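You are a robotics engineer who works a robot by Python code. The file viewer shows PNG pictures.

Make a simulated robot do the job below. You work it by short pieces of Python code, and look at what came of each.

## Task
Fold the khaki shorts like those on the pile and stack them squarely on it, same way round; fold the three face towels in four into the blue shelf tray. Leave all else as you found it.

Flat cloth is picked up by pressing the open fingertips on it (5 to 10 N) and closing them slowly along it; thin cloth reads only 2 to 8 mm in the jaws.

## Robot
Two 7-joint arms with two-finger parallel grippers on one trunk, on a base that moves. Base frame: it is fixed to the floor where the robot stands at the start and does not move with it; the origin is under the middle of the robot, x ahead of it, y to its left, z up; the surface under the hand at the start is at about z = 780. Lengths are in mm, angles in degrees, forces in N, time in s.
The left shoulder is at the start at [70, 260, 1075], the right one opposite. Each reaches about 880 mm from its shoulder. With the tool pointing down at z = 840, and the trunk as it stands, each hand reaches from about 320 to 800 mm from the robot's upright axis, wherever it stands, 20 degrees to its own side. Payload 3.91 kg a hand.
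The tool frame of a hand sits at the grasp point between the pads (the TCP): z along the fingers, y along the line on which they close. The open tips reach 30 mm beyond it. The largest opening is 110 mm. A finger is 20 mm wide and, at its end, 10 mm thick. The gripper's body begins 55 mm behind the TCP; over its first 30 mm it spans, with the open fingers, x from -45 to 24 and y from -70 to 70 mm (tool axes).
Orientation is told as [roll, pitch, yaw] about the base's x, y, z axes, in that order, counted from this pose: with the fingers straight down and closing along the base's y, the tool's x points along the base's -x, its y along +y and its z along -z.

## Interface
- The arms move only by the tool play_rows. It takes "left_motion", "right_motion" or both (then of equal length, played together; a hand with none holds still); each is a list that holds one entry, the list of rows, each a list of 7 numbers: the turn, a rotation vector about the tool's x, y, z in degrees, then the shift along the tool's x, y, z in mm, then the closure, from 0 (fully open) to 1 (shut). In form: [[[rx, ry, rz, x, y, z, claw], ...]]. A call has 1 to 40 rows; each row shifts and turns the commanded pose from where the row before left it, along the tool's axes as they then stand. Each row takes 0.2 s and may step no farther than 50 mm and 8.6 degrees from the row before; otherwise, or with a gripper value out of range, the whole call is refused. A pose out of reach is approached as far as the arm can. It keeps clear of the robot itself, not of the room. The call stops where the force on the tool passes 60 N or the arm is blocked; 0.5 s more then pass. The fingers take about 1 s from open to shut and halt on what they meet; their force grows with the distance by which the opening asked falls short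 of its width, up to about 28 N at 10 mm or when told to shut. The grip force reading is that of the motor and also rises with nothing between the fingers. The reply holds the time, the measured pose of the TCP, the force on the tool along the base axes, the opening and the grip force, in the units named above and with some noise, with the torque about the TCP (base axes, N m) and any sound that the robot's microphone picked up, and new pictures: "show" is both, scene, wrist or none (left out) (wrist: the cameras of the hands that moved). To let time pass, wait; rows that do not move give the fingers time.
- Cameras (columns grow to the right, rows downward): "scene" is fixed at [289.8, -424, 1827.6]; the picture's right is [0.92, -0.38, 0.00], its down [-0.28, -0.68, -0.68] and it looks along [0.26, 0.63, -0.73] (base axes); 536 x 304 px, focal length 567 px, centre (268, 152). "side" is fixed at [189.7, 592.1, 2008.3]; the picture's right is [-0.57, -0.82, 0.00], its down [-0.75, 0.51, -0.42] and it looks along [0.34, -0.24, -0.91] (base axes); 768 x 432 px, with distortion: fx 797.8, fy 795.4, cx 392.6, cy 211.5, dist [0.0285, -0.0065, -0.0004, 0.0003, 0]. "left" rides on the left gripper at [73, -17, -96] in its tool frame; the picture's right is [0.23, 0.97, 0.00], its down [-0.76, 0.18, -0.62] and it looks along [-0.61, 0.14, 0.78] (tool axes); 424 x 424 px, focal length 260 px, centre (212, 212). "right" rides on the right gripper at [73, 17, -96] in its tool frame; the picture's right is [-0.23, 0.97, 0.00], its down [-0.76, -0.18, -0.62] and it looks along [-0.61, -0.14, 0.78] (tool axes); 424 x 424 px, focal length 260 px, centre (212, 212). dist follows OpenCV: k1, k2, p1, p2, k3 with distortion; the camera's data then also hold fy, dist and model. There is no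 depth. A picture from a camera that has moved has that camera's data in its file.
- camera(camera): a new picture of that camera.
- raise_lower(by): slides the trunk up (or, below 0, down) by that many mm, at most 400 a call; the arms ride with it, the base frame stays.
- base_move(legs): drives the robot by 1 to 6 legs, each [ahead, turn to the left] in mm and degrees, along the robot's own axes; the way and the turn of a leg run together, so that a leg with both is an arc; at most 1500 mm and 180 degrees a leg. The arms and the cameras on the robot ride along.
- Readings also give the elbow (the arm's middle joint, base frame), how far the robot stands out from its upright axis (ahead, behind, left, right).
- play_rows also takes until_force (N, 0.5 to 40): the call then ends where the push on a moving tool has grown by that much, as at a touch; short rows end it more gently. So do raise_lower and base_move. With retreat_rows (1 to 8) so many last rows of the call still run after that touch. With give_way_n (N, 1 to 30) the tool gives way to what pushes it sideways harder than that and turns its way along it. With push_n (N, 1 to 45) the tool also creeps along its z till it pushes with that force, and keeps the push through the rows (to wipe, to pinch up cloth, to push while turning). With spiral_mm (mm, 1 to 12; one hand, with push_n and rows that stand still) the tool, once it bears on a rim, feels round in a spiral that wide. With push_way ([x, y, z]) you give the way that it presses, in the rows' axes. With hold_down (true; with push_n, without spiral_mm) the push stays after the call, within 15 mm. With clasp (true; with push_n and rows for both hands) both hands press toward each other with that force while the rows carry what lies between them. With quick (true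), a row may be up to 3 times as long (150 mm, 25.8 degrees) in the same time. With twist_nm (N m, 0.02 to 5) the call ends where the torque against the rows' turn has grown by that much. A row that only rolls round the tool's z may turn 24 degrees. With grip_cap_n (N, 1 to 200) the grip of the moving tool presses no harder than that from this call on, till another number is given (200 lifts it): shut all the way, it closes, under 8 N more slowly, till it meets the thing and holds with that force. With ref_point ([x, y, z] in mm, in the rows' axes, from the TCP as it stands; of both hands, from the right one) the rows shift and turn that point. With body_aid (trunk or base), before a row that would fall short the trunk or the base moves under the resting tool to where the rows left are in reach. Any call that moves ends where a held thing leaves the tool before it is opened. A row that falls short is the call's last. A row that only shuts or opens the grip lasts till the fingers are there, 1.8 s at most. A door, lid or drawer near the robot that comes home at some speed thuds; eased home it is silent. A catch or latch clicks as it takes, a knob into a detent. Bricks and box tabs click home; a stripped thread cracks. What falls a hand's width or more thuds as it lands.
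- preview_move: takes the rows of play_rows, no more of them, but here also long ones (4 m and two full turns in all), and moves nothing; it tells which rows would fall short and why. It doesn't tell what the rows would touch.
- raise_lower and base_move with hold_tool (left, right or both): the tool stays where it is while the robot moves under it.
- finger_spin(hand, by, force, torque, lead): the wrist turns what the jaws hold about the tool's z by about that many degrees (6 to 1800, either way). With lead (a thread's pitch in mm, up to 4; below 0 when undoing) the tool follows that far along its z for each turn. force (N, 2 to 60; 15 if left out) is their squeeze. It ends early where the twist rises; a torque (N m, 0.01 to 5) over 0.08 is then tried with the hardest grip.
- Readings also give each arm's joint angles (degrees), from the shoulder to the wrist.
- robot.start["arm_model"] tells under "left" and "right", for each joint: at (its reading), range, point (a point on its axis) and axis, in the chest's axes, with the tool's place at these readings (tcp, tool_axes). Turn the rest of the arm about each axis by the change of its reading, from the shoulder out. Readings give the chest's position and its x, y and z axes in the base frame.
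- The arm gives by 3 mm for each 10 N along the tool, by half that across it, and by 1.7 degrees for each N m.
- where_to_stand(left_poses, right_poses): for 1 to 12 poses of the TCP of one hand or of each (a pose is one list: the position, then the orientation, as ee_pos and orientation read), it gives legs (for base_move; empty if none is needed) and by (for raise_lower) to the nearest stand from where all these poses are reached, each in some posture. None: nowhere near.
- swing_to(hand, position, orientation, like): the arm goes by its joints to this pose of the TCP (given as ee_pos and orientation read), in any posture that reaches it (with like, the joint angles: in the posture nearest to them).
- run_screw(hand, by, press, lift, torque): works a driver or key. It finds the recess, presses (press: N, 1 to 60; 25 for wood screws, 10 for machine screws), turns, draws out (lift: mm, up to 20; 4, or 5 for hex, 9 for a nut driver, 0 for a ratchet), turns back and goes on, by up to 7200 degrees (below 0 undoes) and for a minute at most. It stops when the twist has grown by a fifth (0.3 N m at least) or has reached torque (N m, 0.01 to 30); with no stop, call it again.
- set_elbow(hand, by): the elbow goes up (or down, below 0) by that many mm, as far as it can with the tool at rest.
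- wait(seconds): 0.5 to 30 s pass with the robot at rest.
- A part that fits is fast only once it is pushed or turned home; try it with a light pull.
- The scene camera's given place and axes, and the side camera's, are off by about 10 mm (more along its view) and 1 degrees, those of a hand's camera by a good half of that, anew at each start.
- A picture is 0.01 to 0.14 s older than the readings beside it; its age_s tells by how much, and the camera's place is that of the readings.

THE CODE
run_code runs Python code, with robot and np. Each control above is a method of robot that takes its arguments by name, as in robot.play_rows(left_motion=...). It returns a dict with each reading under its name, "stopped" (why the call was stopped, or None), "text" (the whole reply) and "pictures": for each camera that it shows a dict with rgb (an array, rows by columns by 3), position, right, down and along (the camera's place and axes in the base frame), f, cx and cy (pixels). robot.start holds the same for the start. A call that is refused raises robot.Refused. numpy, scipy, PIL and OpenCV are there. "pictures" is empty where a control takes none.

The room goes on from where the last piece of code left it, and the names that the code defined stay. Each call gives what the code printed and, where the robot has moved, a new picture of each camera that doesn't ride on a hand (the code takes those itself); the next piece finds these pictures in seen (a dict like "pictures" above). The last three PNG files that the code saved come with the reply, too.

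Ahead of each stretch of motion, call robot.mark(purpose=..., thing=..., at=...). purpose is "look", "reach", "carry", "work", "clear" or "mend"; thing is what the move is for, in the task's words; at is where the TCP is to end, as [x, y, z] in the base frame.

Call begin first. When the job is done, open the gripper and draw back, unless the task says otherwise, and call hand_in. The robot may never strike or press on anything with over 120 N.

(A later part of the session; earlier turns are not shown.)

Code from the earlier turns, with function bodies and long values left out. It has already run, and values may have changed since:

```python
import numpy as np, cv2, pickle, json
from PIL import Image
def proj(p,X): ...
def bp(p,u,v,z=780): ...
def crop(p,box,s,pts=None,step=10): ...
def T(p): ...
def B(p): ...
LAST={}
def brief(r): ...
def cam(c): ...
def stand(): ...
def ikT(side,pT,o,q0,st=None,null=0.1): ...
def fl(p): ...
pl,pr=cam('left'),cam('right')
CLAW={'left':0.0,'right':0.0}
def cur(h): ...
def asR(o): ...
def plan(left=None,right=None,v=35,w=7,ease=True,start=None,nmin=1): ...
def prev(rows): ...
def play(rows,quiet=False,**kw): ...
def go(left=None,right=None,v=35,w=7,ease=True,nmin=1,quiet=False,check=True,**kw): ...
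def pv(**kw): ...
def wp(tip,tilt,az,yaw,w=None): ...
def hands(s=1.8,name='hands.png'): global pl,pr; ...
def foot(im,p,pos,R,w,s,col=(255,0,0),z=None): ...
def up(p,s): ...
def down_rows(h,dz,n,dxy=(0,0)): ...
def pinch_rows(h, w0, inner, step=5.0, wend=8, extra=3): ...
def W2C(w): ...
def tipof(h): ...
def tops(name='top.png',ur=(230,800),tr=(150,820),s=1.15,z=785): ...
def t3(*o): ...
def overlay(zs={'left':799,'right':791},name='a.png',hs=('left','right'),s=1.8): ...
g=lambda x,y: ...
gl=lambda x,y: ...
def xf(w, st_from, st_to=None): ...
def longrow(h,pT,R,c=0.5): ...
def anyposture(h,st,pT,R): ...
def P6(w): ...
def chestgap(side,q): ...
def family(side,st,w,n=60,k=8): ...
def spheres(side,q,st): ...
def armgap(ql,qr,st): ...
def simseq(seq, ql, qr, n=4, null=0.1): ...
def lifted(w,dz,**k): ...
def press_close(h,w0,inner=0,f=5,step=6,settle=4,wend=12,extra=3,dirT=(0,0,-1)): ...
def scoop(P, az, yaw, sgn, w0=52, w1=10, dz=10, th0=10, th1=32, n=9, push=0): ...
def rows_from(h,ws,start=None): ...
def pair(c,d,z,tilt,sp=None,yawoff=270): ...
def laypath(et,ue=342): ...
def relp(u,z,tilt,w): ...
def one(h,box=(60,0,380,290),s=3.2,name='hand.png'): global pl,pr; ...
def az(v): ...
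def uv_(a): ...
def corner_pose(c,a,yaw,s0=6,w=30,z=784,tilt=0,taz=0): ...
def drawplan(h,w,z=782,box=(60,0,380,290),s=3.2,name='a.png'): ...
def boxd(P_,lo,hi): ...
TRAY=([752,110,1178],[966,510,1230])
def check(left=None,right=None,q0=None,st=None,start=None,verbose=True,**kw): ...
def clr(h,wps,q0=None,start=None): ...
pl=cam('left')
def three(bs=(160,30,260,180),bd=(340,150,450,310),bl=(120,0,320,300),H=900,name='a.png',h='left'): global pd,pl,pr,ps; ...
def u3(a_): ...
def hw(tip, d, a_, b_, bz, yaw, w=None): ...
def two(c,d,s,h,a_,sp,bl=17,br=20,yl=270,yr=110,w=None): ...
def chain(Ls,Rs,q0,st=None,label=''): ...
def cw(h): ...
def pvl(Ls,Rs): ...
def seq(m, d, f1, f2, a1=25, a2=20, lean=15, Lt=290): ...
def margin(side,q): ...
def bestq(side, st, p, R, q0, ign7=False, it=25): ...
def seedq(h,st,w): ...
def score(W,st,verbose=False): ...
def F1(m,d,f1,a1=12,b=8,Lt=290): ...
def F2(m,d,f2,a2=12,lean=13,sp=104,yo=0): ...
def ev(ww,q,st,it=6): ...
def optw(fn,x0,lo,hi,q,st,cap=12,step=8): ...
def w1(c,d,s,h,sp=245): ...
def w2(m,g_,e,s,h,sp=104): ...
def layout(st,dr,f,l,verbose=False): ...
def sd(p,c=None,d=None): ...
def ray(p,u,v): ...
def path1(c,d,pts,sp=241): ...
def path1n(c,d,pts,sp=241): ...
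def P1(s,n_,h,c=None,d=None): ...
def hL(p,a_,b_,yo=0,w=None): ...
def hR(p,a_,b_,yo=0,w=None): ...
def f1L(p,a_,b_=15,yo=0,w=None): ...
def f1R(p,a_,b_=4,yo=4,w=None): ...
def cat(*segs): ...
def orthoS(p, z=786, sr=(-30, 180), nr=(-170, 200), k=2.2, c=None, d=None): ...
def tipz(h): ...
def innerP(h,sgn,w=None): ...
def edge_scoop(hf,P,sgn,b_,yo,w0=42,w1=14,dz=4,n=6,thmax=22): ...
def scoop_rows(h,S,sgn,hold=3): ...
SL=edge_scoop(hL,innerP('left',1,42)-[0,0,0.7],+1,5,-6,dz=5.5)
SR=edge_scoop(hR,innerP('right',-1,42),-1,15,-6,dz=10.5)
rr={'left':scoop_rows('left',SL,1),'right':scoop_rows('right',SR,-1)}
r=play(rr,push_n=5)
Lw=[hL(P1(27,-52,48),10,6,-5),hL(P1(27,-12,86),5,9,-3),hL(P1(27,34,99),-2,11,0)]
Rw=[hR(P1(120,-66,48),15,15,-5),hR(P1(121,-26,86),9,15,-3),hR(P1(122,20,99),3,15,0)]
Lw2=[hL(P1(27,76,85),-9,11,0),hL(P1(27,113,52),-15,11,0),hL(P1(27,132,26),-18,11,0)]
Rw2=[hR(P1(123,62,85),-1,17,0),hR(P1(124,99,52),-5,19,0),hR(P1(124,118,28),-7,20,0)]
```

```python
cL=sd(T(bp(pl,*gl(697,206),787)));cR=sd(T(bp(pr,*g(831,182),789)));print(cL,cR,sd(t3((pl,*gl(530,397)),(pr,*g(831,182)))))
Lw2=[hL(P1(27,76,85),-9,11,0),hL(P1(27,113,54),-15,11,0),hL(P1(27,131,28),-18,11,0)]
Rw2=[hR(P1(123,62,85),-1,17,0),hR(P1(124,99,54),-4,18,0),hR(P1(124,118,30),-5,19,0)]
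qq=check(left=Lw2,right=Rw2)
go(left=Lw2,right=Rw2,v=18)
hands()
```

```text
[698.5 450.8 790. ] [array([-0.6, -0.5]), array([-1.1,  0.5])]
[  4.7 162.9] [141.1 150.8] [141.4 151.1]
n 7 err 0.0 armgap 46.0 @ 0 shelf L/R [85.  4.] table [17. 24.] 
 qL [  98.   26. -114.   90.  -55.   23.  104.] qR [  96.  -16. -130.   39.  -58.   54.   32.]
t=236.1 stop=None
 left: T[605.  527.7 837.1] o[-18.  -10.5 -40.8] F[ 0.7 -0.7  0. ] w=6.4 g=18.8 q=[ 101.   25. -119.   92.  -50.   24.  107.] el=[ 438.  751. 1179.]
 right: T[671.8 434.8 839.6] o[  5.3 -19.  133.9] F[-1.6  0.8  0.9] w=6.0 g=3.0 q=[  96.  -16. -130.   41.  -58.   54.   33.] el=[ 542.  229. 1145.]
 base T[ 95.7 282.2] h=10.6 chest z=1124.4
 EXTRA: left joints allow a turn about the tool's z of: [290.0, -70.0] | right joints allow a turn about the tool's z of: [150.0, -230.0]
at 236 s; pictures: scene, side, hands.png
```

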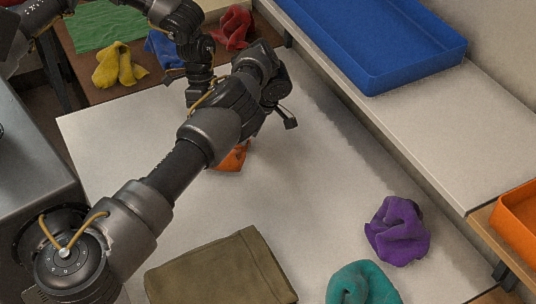

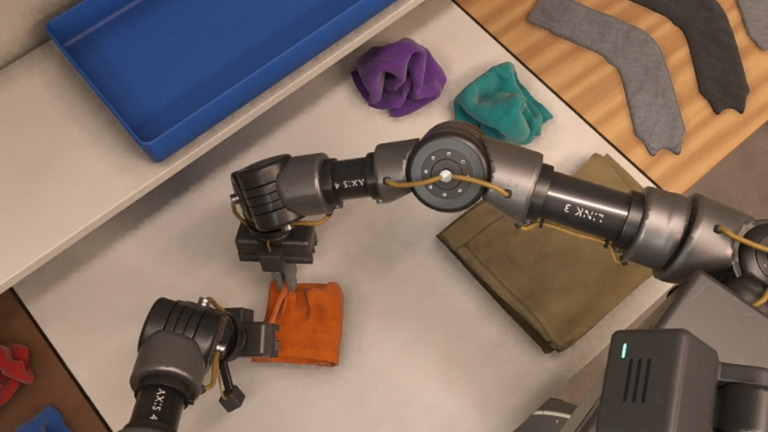

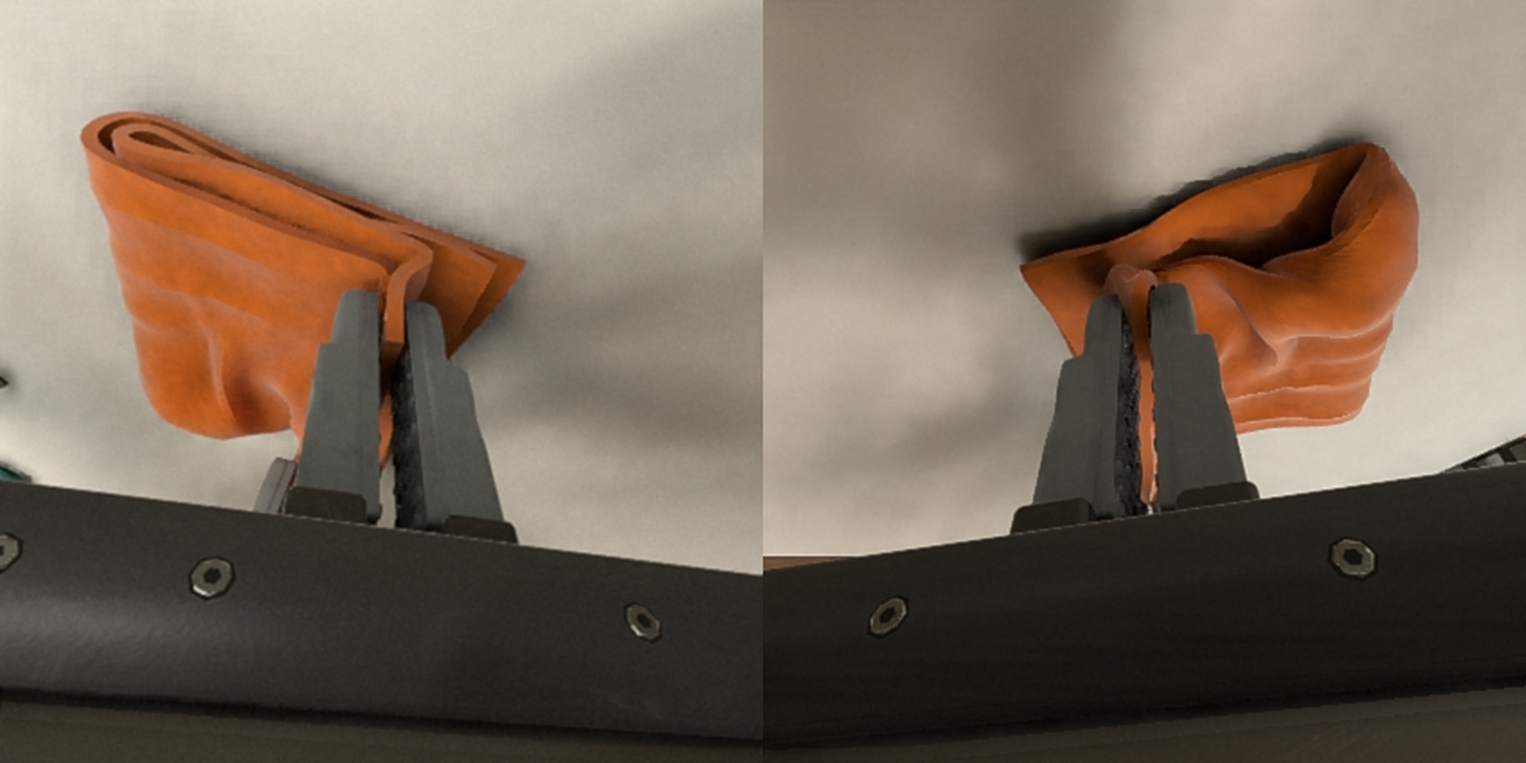

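```python
print(sd(T(bp(pl,*gl(525,262),784))),sd(T(bp(pl,*gl(385,268),806))),sd(T(bp(pl,*gl(82,135),792))),sd(T(bp(pr,*g(1022,267),789))),sd(T(bp(pr,*g(1140,268),808))),sd(T(bp(pr,*g(1375,145),792))))
La=[hL(P1(26,134,24),-17,11,0,11),hL(P1(26,143,23),-14,11,0,27),hL(P1(26,162,23),-9,11,0,30)]
Ra=[hR(P1(124,121,26),-4,19,0,11),hR(P1(124,130,25),-2,19,0,27),hR(P1(124,148,25),3,19,0,30)]
Lb=[hL(P1(20,175,60),-5,11,0,32),wp([545,600,905],25,-70,-55,38),wp([500,600,960],35,-80,-65,42)]
Rb=[hR(P1(122,152,62),8,17,0,34),hR(P1(100,90,90),14,9,0,44),hR(P1(74,36,72),18,0,0,54)]
r1=cat((La,Ra,dict(v=8,ease=False,nmin=6)),(Lb,Rb,dict(v=32)))
qq=check(left=La+Lb,right=Ra+Rb);prev(r1)
```

```text
[  3.6 163.6] [  9.4 126.5] [17.2 14.3] [135.8 151.1] [140.2 115.1] [146.   43.8]
n 12 err 0.0 armgap 55.0 @ 0 shelf L/R [80. -3.] table [13. 21.] 
 qL [ 113.   60. -105.  119.  -56.   29.   84.] qR [ 104.   -0. -106.  105.  -65.   -8.   70.]
16 rows; every row is in reach
at 236 s; pictures: scene, side
```

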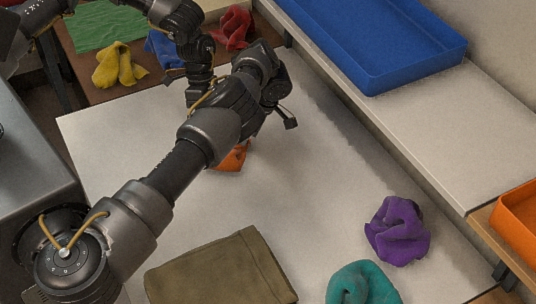

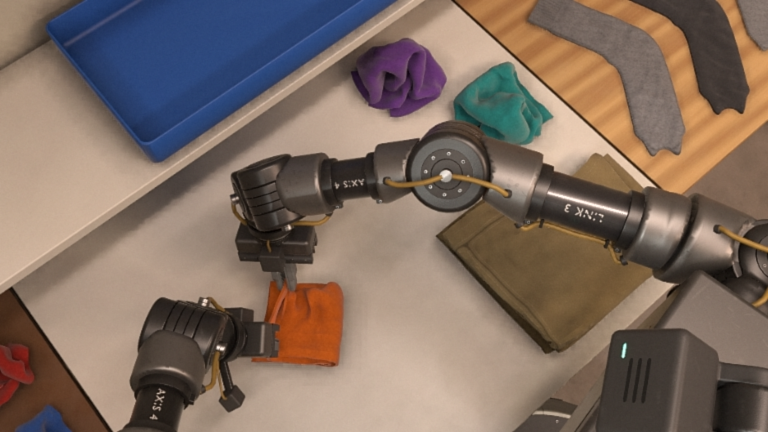

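```python
Lb=[hL(P1(20,175,60),-5,11,0,32),wp([545,595,905],25,-70,-55,38),wp([500,570,960],45,-80,-70,42)]
Rb=[hR(P1(118,148,56),12,16,0,34),hR(P1(98,92,84),16,8,0,44),hR(P1(74,36,72),18,0,0,54)]
r1=cat((La,Ra,dict(v=8,ease=False,nmin=6)),(Lb,Rb,dict(v=32)))
qq=check(left=La+Lb,right=Ra+Rb);prev(r1)
robot.mark(purpose='clear',thing='orange face towel corners',at=fl(B(Ra[-1][0])))
play({h:r1[h][:6] for h in r1},quiet=True)
robot.mark(purpose='reach',thing='folded orange face towel',at=fl(B(Rb[-1][0])))
play({h:r1[h][6:] for h in r1})
hands()
```

```text
n 13 err 0.0 armgap 51.0 @ 4 shelf L/R [80.  9.] table [13. 21.] 
 qL [ 106.   63. -102.  120.  -46.   29.   81.] qR [ 103.    0. -105.  105.  -66.   -8.   70.]
17 rows; every row is in reach
t=240.8 stop=None
 left: T[496.3 592.5 982.4] o[-10.4 -44.1 -65.7] F[-0.5  1.  -0.1] w=41.7 g=0.1 q=[ 116.   61. -117.  121.  -38.   30.   82.] el=[ 248.  900. 1205.]
 right: T[563.3 408.3 880.9] o[-18.1  -0.1 135.7] F[ 0.6 -0.7  0.2] w=54.1 g=0.1 q=[ 105.   -0. -108.  106.  -63.   -7.   71.] el=[ 569.  139. 1215.]
 base T[ 95.7 282.2] h=10.6 chest z=1125.2
 EXTRA: left joints allow a turn about the tool's z of: [250.0, -90.0] | right joints allow a turn about the tool's z of: [100.0, -250.0]
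at 241 s; pictures: scene, side, hands.png
```

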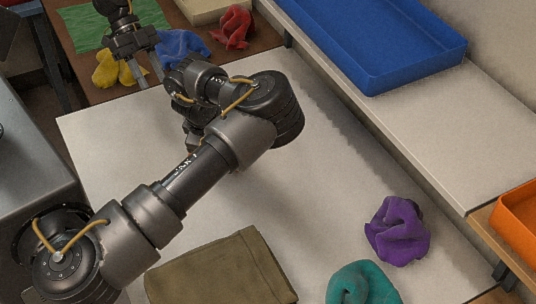

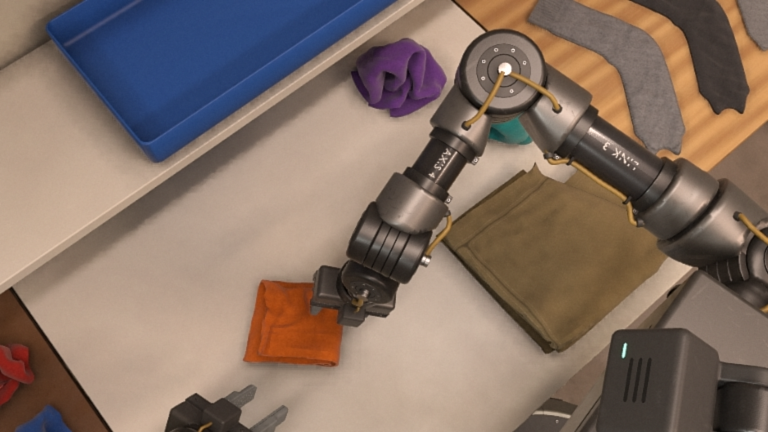

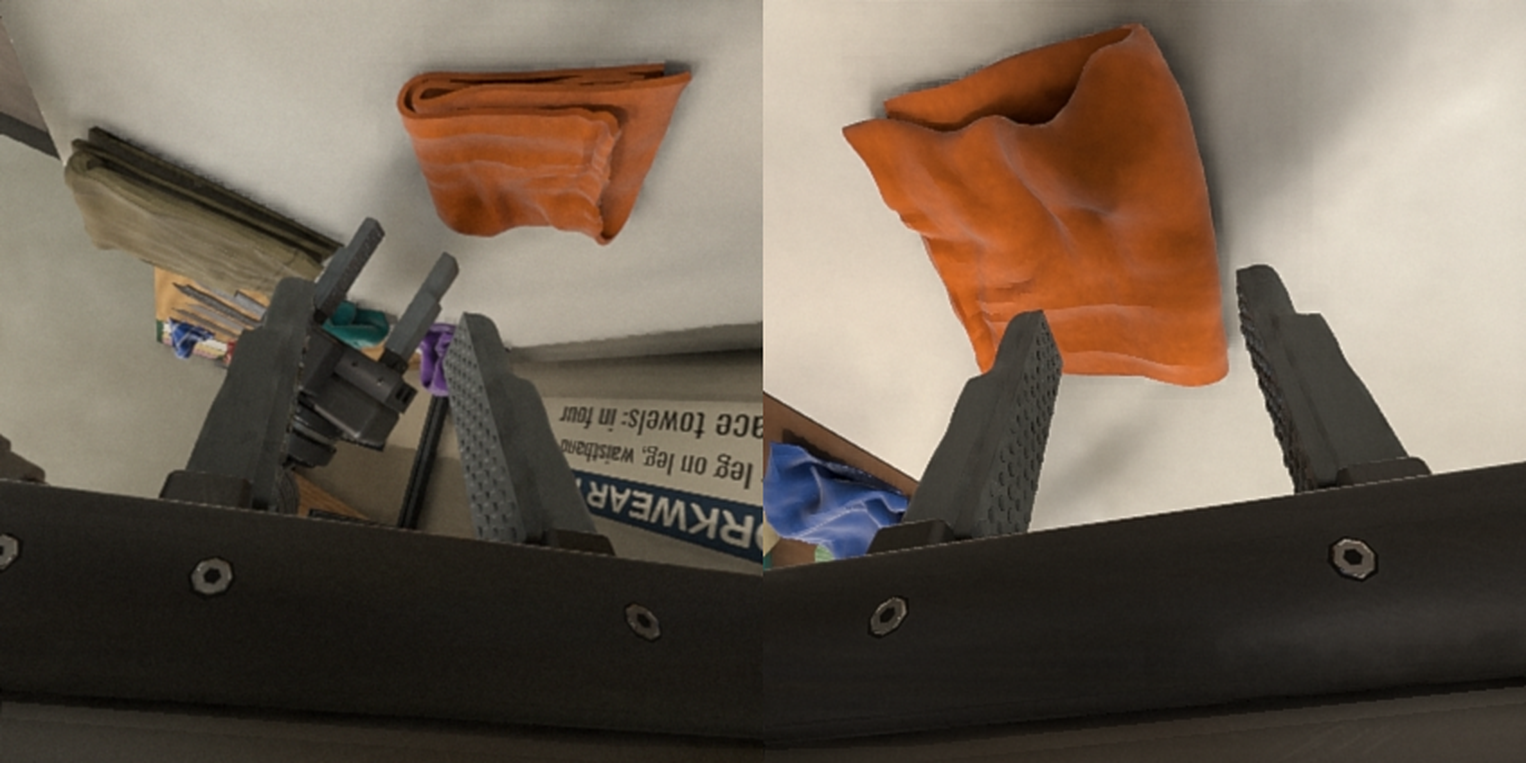

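```python
ps,pd=cam('scene'),cam('side')
A_=crop(pl,(205,20,400,150),4.4,step=20);B_=crop(pd,(235,270,355,375),5.45,step=20)
hh=min(A_.shape[0],B_.shape[0]);Image.fromarray(np.hstack([A_[:hh],B_[:hh]])).save('a.png')
k=dict(sr=(-30,180),nr=(-10,210),k=2.5)
Image.fromarray(np.hstack([orthoS(pl,795,**k),orthoS(pr,795,**k),orthoS(pd,795,**k)])).save('b.png')
```

```text
at 241 s; pictures: a.png, b.png
```

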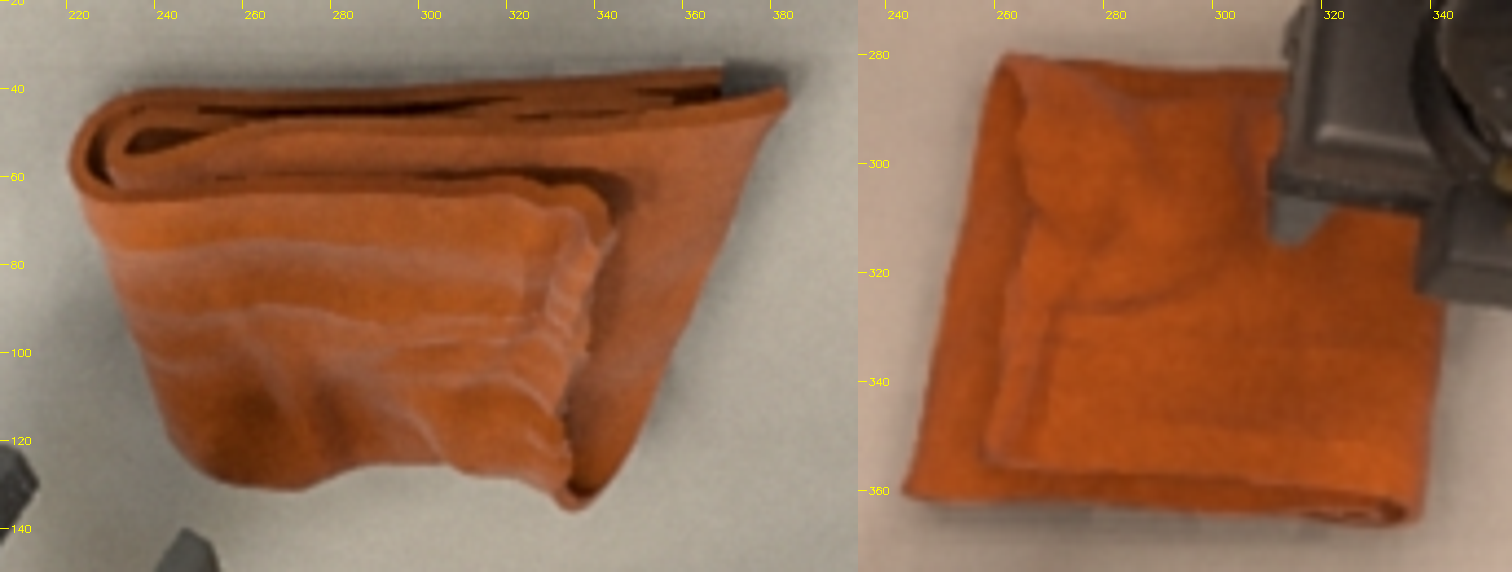

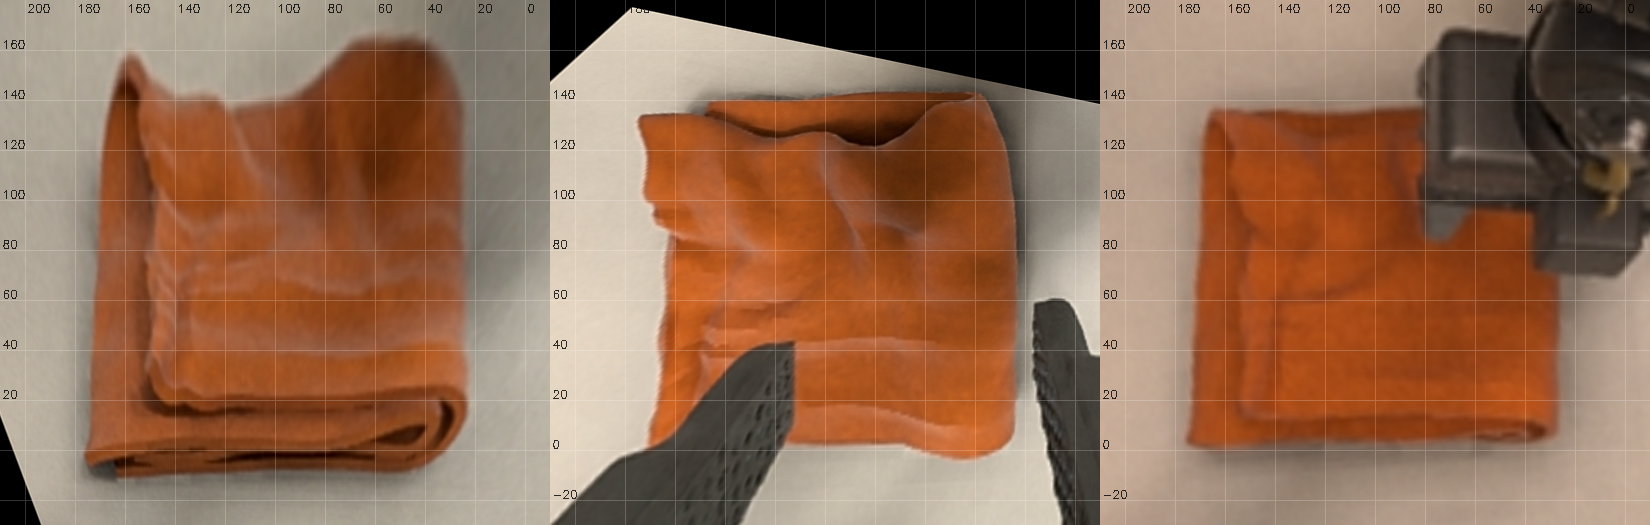

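```python
R_=hR(P1(0,0,0),15,0,0)[1];Pk=P1(66,67,19)
S0=(Pk-R_@[0,-52/2,30],R_,52)
robot.mark(purpose='reach',thing='folded orange face towel',at=fl(B(S0[0])))
go(right=[S0],v=22,quiet=True)
r=play({'right':[[0,0,0,0,0,0,CLAW['right']]]*4},push_n=5)
print(tipz('right'),r['right_torque'])
hands()
```

```text
t=243.6 stop=None
 left: T[496.2 592.8 982.4] o[-10.4 -44.1 -65.7] F[-0.4  0.9 -0.1] w=41.7 g=0.1 q=[ 116.   61. -117.  121.  -38.   30.   82.] el=[ 248.  900. 1204.]
 right: T[563.3 420.9 818.2] o[-15.    0.  135.3] F[-0.2 -1.1  2.2] w=51.0 g=0.1 q=[  99.   -4. -113.   98.  -60.   -8.   67.] el=[ 570.  165. 1170.]
 base T[ 95.7 282.2] h=10.6 chest z=1125.1
 EXTRA: right joints allow a turn about the tool's z of: [110.0, -230.0]
{1: np.float64(0.6), -1: np.float64(15.8)} [0.1, -0.06, 0.0]
at 244 s; pictures: scene, side, hands.png
```

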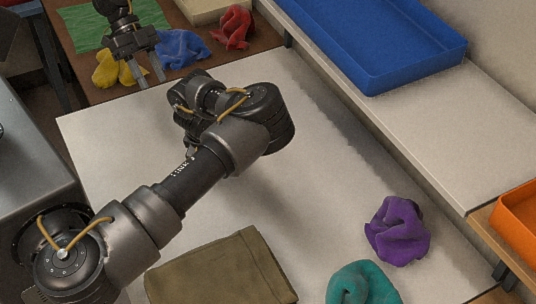

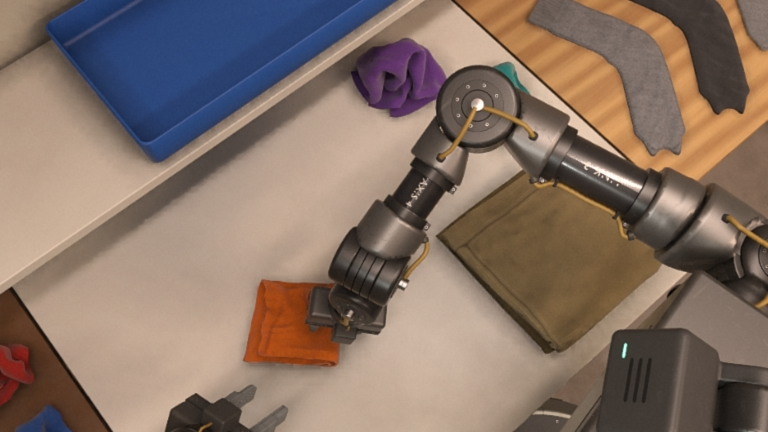

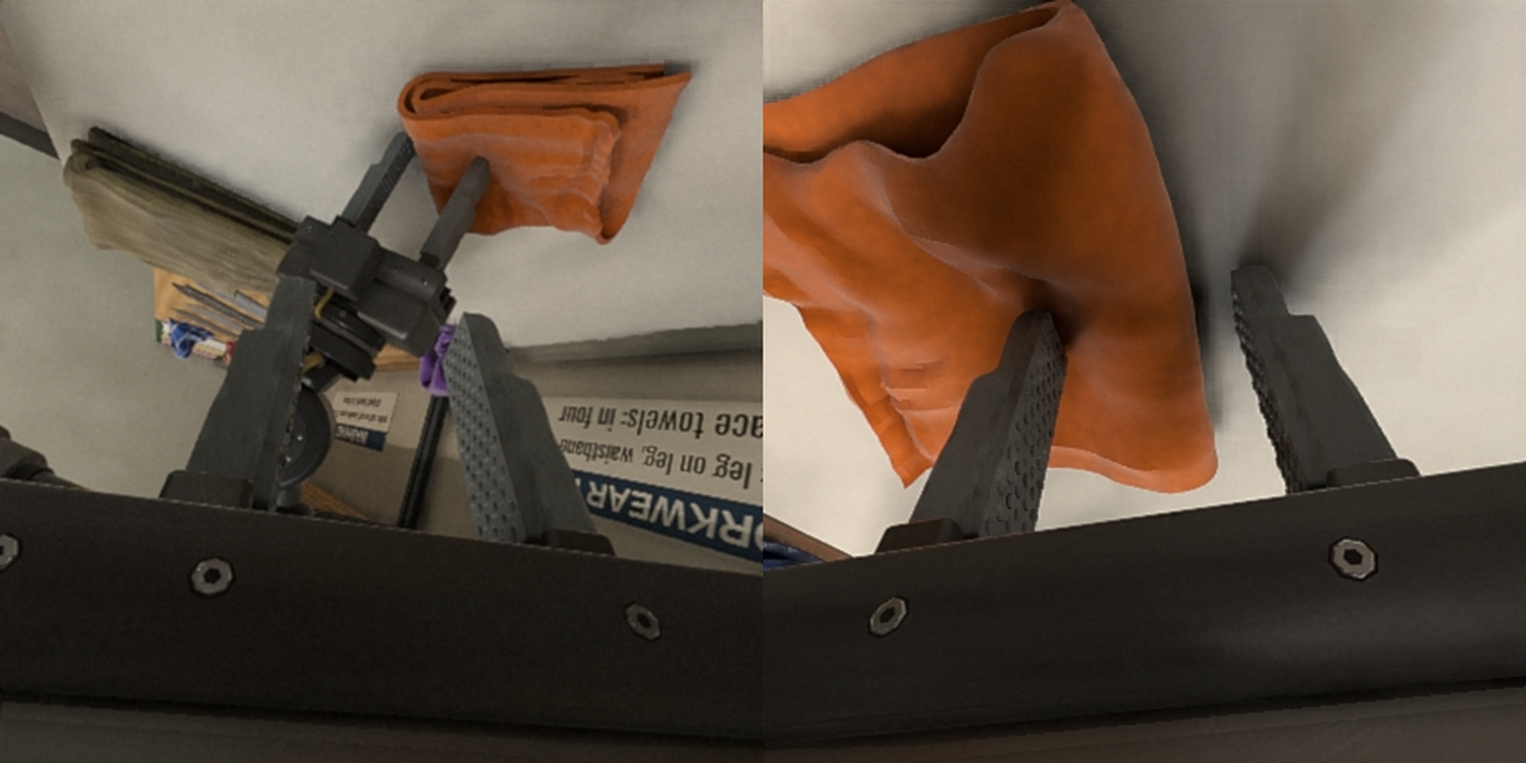

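```python
SR=edge_scoop(hR,innerP('right',-1,52),-1,0,0,w0=52,w1=17,dz=15.3,n=8,thmax=38)
qq=check(right=SR)
rr={'right':scoop_rows('right',SR,-1)[1:]};rr['right'][0]=rows_from('right',SR)[0]
print(np.round(rr['right'],1))
r=play(rr,push_n=4.5)
print(tipz('right'))
hands()
```

```text
n 7 err 0.0 armgap 110.0 @ 0 shelf L/R [203. 101.] table [171. -10.] 
 qL [ 116.   61. -117.  121.  -38.   30.   82.] qR [  92.    2. -112.  110.  -54.  -41.   66.]
[[-0.2 -0.1 -0.3  0.2 -0.1 -0.1  0.5]
 [ 1.4 -0.  -0.  -0.  -1.8  0.6  0.6]
 [ 1.7  0.   0.  -0.  -1.6  0.6  0.6]
 [ 2.1 -0.  -0.   0.  -1.4  0.7  0.7]
 [ 2.6 -0.  -0.   0.  -1.1  0.8  0.7]
 [ 3.4 -0.   0.   0.  -0.7  0.9  0.8]
 [ 4.7  0.   0.   0.  -0.1  1.   0.8]
 [ 7.1 -0.  -0.   0.   1.1  1.3  0.8]
 [ 0.   0.   0.   0.  -1.5  0.   1. ]
 [ 0.   0.   0.   0.   0.   0.   1. ]
 [ 0.   0.   0.   0.   0.   0.   1. ]
 [ 0.   0.   0.   0.   0.   0.   1. ]]
t=246.3 stop=None
 left: T[496.1 592.8 982.4] o[-10.4 -44.1 -65.7] F[-0.5  0.9  0. ] w=41.7 g=0.0 q=[ 116.   61. -117.  121.  -38.   30.   82.] el=[ 248.  900. 1204.]
 right: T[569.6 426.8 816. ] o[-37.5   0.  135.7] F[ 0.2 -1.6  4.2] w=9.6 g=28.6 q=[  95.    0. -115.  110.  -51.  -39.   68.] el=[ 581.  135. 1144.]
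 base T[ 95.7 282.2] h=10.6 chest z=1125.0
 EXTRA: right joints allow a turn about the tool's z of: [120.0, -250.0]
{1: np.float64(4.4), -1: np.float64(15.1)}
at 246 s; pictures: scene, side, hands.png
```

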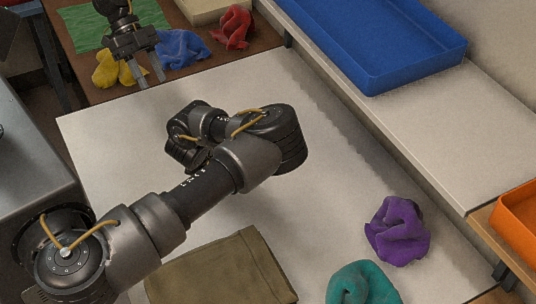

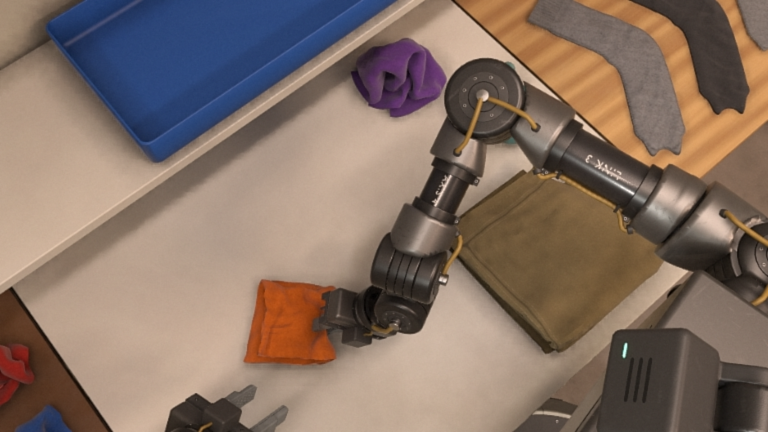

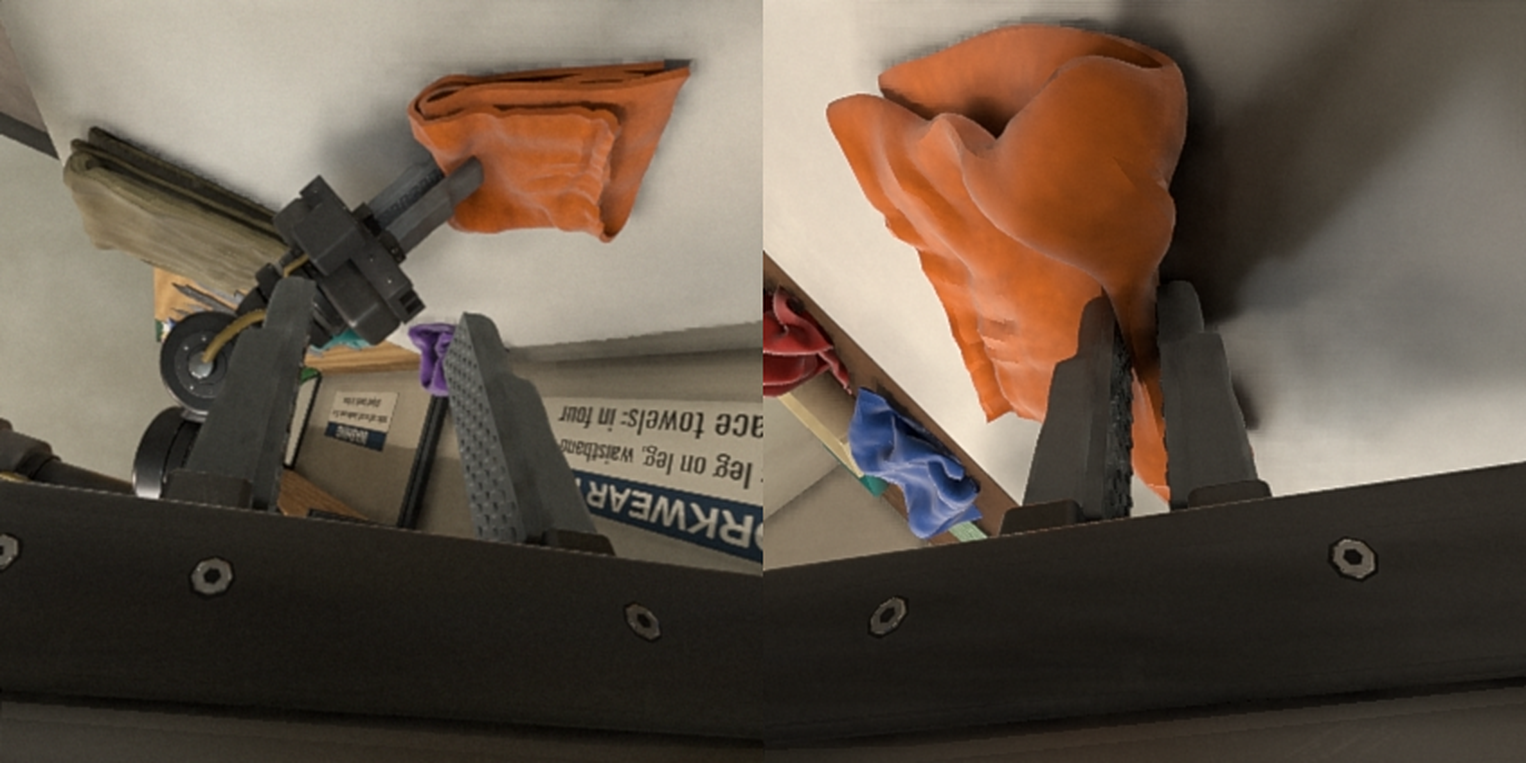

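```python
robot.mark(purpose='carry',thing='folded orange face towel to the blue shelf tray',at=fl(B([805,215,1225])))
brief(robot.raise_lower(by=260))
hands()
tops(ur=(700,1000),tr=(60,560),z=1181,s=1.6)
```

```text
t=250.4 stop=None
 left: T[ 496.6  592.5 1241.5] o[-10.4 -44.1 -65.6] F[-0.4  0.7 -0.2] w=41.7 g=0.2 q=[ 117.   61. -117.  121.  -38.   30.   82.] el=[ 248.  900. 1464.]
 right: T[ 570.2  427.2 1073.9] o[-37.5   0.  135.7] F[ 0.2 -0.7  0.2] w=9.4 g=28.1 q=[  95.    0. -116.  110.  -51.  -40.   67.] el=[ 581.  135. 1402.]
 base T[ 95.7 282.2] h=10.6 chest z=1384.4
at 251 s; pictures: scene, side, hands.png, top.png
```

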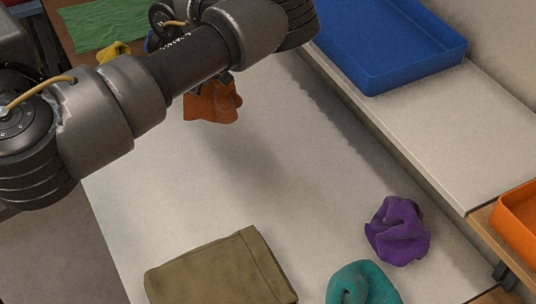

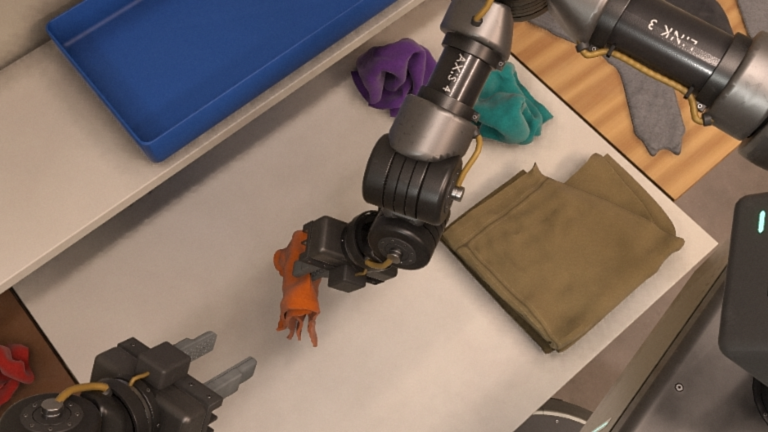

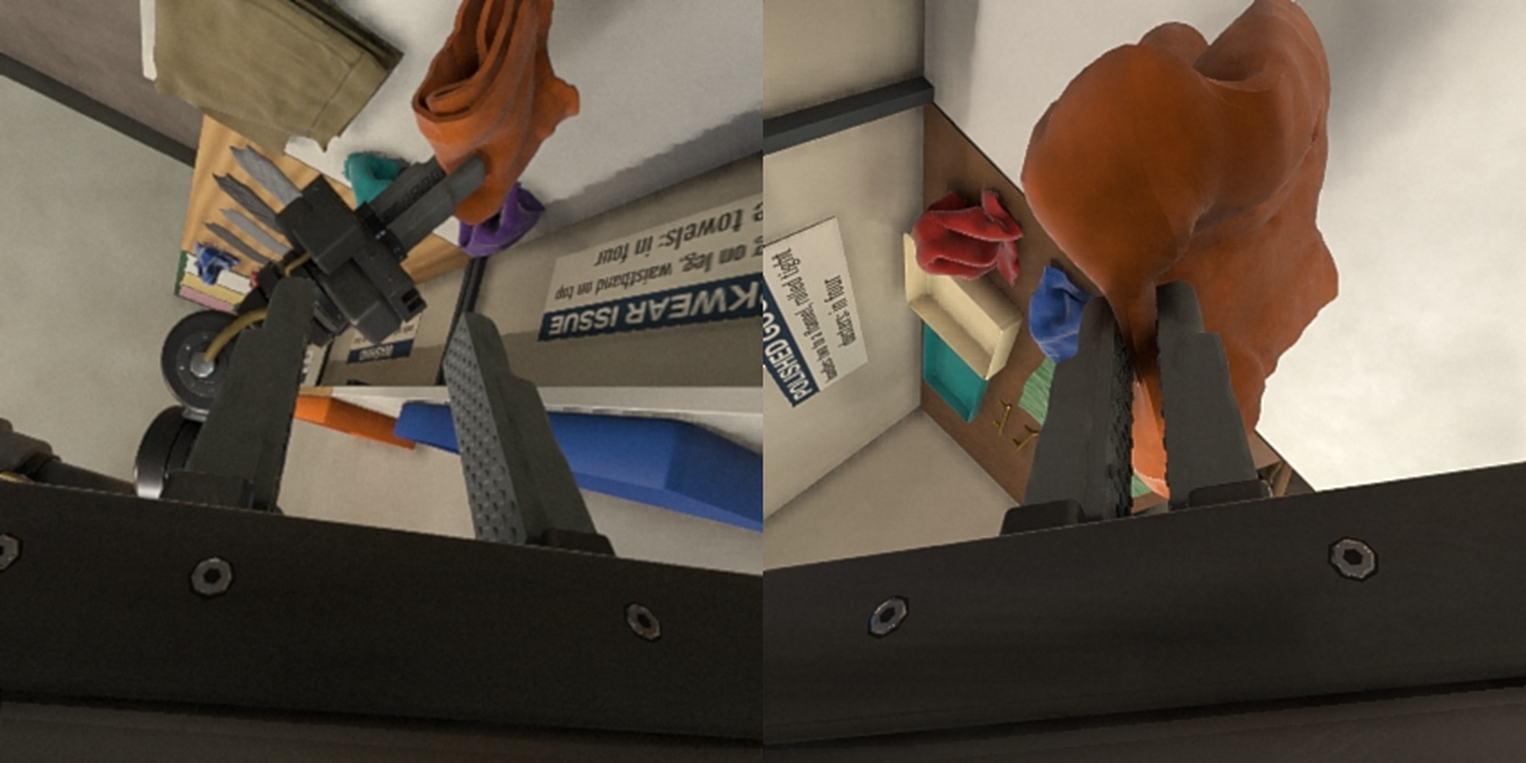

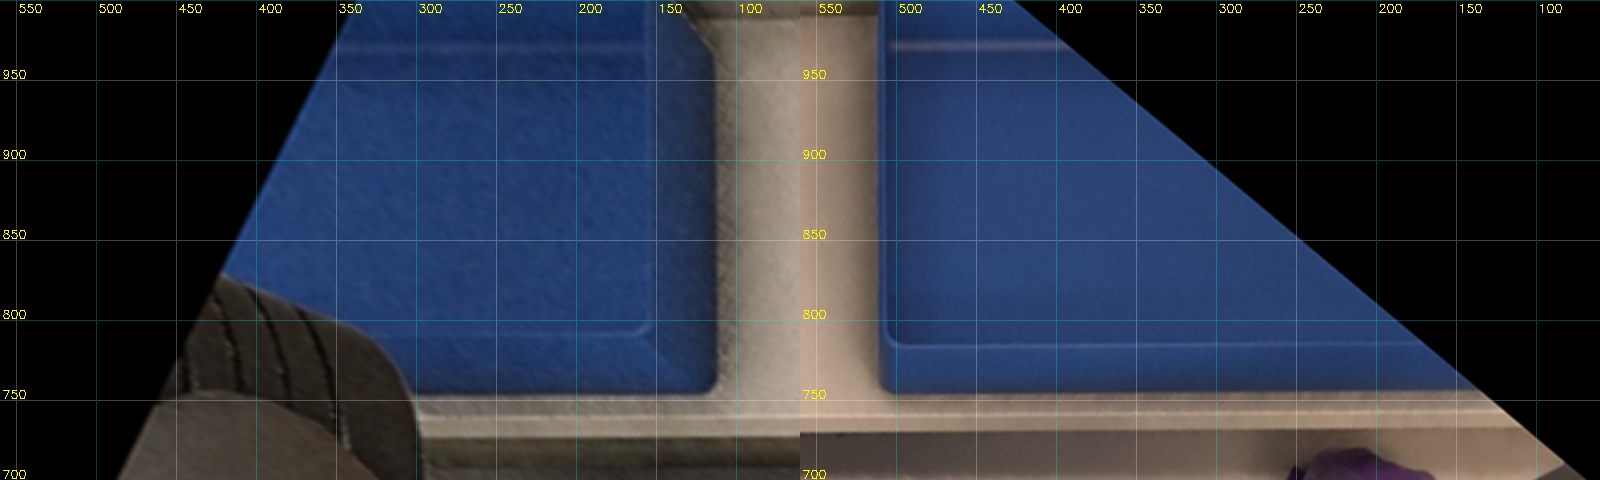

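```python
TT=203
Rw=[wp([600,400,1200],38,35,125),wp([660,330,1345],42,18,108),wp([800,240,1378],45,4,94),wp([915,TT,1362],47,0,90),wp([932,TT,1322],47,0,90)]
Rw2=[wp([918,TT,1288],45,0,90),wp([872,TT,1238],38,0,90),wp([832,TT,1204],31,0,90)]
qq=check(right=Rw+Rw2);print(pv(right=Rw+Rw2))
rows,poses=plan(right=Rw+Rw2);q=np.array(LAST['right_joint angles'],float)
for p,R in zip(*poses['right']):
    q,e,P_=ikT('right',p,R,q,null=0.05);a_,ra=spheres('right',q,stand());print((p+R[:,2]*30).round(),q.round(),(boxd(a_[:-6],*TRAY)-ra[:-6]).min().round(),(985-a_[:,0]-ra).min().round())
```

```text
n 26 err 0.0 armgap 118.0 @ 2 shelf L/R [210.   9.] table [431. 249.] 
 qL [ 117.   61. -117.  121.  -38.   30.   82.] qR [ 111.   20. -113.   83.  -68.   -9.   73.]
every row is in reach
[ 583.  440. 1050.] [  94.    1. -115.  110.  -51.  -39.   67.] 159.0 347.0
[ 583.  438. 1062.] [  95.    1. -113.  111.  -54.  -39.   69.] 159.0 347.0
[ 585.  432. 1088.] [  98.    1. -111.  113.  -59.  -37.   75.] 158.0 348.0
[ 588.  424. 1122.] [ 102.    1. -108.  116.  -63.  -34.   81.] 156.0 352.0
[ 592.  414. 1155.] [ 107.    2. -106.  118.  -66.  -30.   86.] 157.0 358.0
[ 597.  404. 1188.] [ 111.    3. -105.  119.  -68.  -26.   90.] 163.0 364.0
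[ 603.  393. 1220.] [ 116.    4. -104.  120.  -69.  -22.   94.] 174.0 357.0
[ 613.  380. 1256.] [ 121.    6. -103.  120.  -70.  -17.   96.] 189.0 348.0
[ 625.  365. 1291.] [ 126.    8. -103.  119.  -71.  -13.   97.] 207.0 336.0
[ 639.  350. 1321.] [ 130.   10. -103.  118.  -71.   -9.   97.] 220.0 322.0
[ 655.  334. 1342.] [ 132.   11. -105.  116.  -71.   -7.   97.] 226.0 305.0
[ 674.  317. 1354.] [ 133.   13. -107.  114.  -71.   -6.   96.] 222.0 286.0
[ 701.  297. 1363.] [ 134.   14. -109.  110.  -71.   -6.   93.] 211.0 260.0
[ 732.  276. 1371.] [ 134.   16. -111.  106.  -70.   -6.   89.] 198.0 228.0
[ 766.  257. 1377.] [ 133.   17. -113.  100.  -69.   -6.   85.] 185.0 195.0
[ 798.  241. 1379.] [ 131.   17. -115.   94.  -68.   -6.   81.] 174.0 163.0
[ 833.  227. 1378.] [ 129.   18. -117.   87.  -66.   -6.   76.] 164.0 129.0
[ 870.  213. 1374.] [ 126.   17. -118.   79.  -64.   -6.   70.] 157.0 91.0
[ 902.  205. 1367.] [ 123.   16. -119.   71.  -62.   -6.   65.] 149.0 60.0
[ 923.  203. 1352.] [ 120.   15. -119.   66.  -60.   -6.   62.] 133.0 39.0
[ 930.  203. 1316.] [ 116.   15. -118.   65.  -58.   -9.   61.] 98.0 31.0
[ 914.  203. 1284.] [ 114.   17. -117.   70.  -60.  -11.   64.] 70.0 47.0
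[ 890.  203. 1256.] [ 113.   18. -115.   74.  -62.  -12.   67.] 49.0 69.0
[ 863.  203. 1231.] [ 112.   19. -114.   79.  -65.  -11.   70.] 32.0 95.0
[ 842.  203. 1213.] [ 111.   20. -113.   81.  -67.   -9.   72.] 21.0 115.0
[ 831.  203. 1205.] [ 111.   20. -113.   83.  -68.   -9.   73.] 19.0 124.0
at 251 s; pictures: scene, side
```

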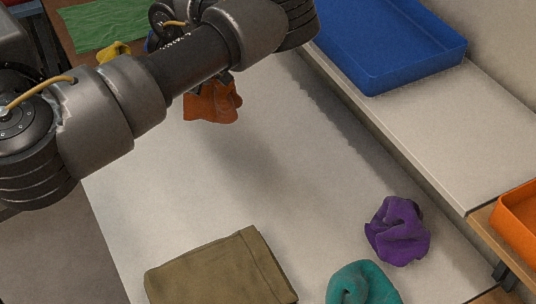

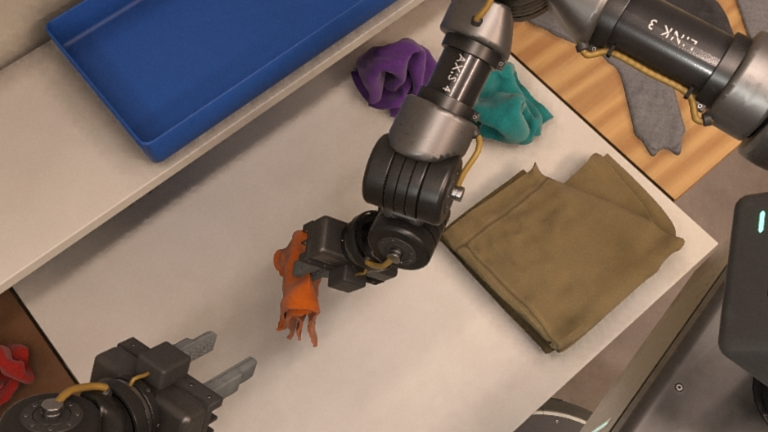

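```python
ps,pd=cam('scene'),cam('side')
X_=t3((pd,314,346),(ps,184,121));print(sd(X_)-sd(tipof('right')),X_[2]-tipof('right')[2])
Rw=[wp([600,400,1200],38,35,125),wp([660,330,1345],42,18,108),wp([800,240,1380],45,4,94),wp([905,TT,1366],47,0,90),wp([925,TT,1330],47,0,90)]
go(right=Rw,v=32)
hands()
```

```text
[532.1 477.1 909.6] [array([0.6, 0.9]), array([ 0.6, -0.3])]
[-62.2  -9.9] -139.75436880814107
t=256.3 stop=None
 left: T[ 496.4  591.9 1242.3] o[-10.4 -44.1 -65.7] F[-0.7  0.9  0.3] w=41.7 g=0.0 q=[ 117.   61. -117.  121.  -38.   30.   82.] el=[ 248.  900. 1465.]
 right: T[ 901.2  203.3 1352.1] o[-47.4  -0.1  89.9] F[ 0.8  0.6 -0.1] w=9.1 g=28.0 q=[ 120.   15. -121.   69.  -58.   -8.   65.] el=[ 553.   27. 1555.]
 base T[ 95.7 282.2] h=10.6 chest z=1384.9
 EXTRA: right joints allow a turn about the tool's z of: [130.0, -250.0]
at 257 s; pictures: scene, side, hands.png
```

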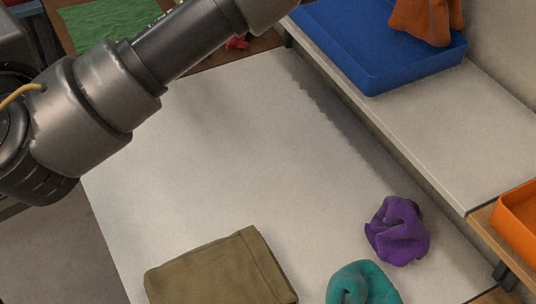

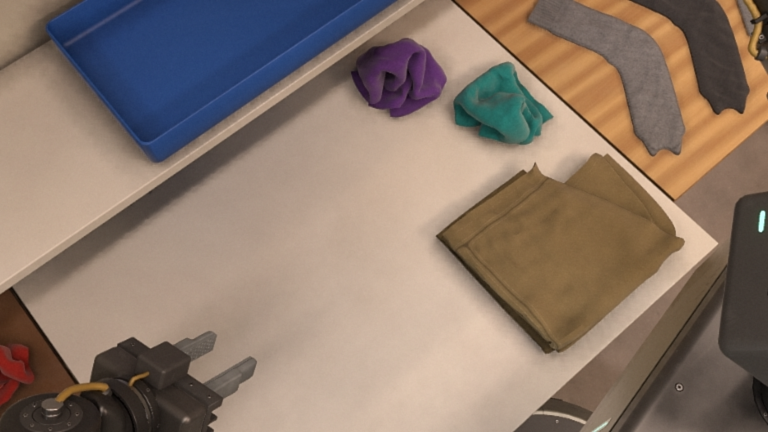

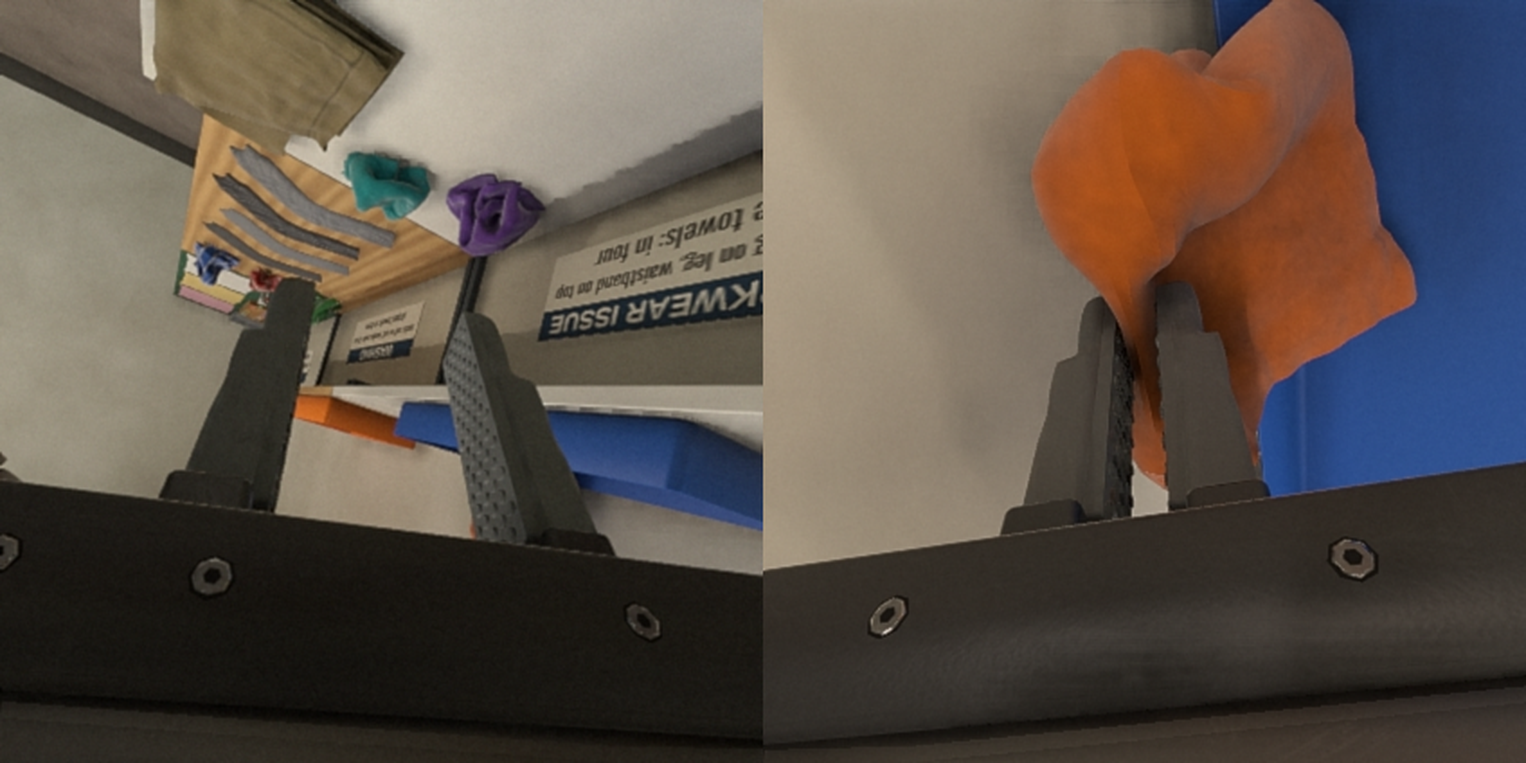

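```python
ps=cam('scene')
pts=np.array([[757,115,1181],[965,115,1181],[965,300,1181],[752,110,1226],[966,110,1226],[966,300,1226],[925,203,1181],[925,133,1181],[925,273,1181]],float)
Image.fromarray(crop(ps,(330,0,500,110),8,pts=proj(ps,B(pts))[0])).save('a.png')
X_=t3((ps,388,26),(pr,*g(1415,295)))
```

```text
[ 894.6  255.9 1200.6] [array([-1.2, -0.7]), array([-1.2, -3.1])]
at 258 s; pictures: a.png
```

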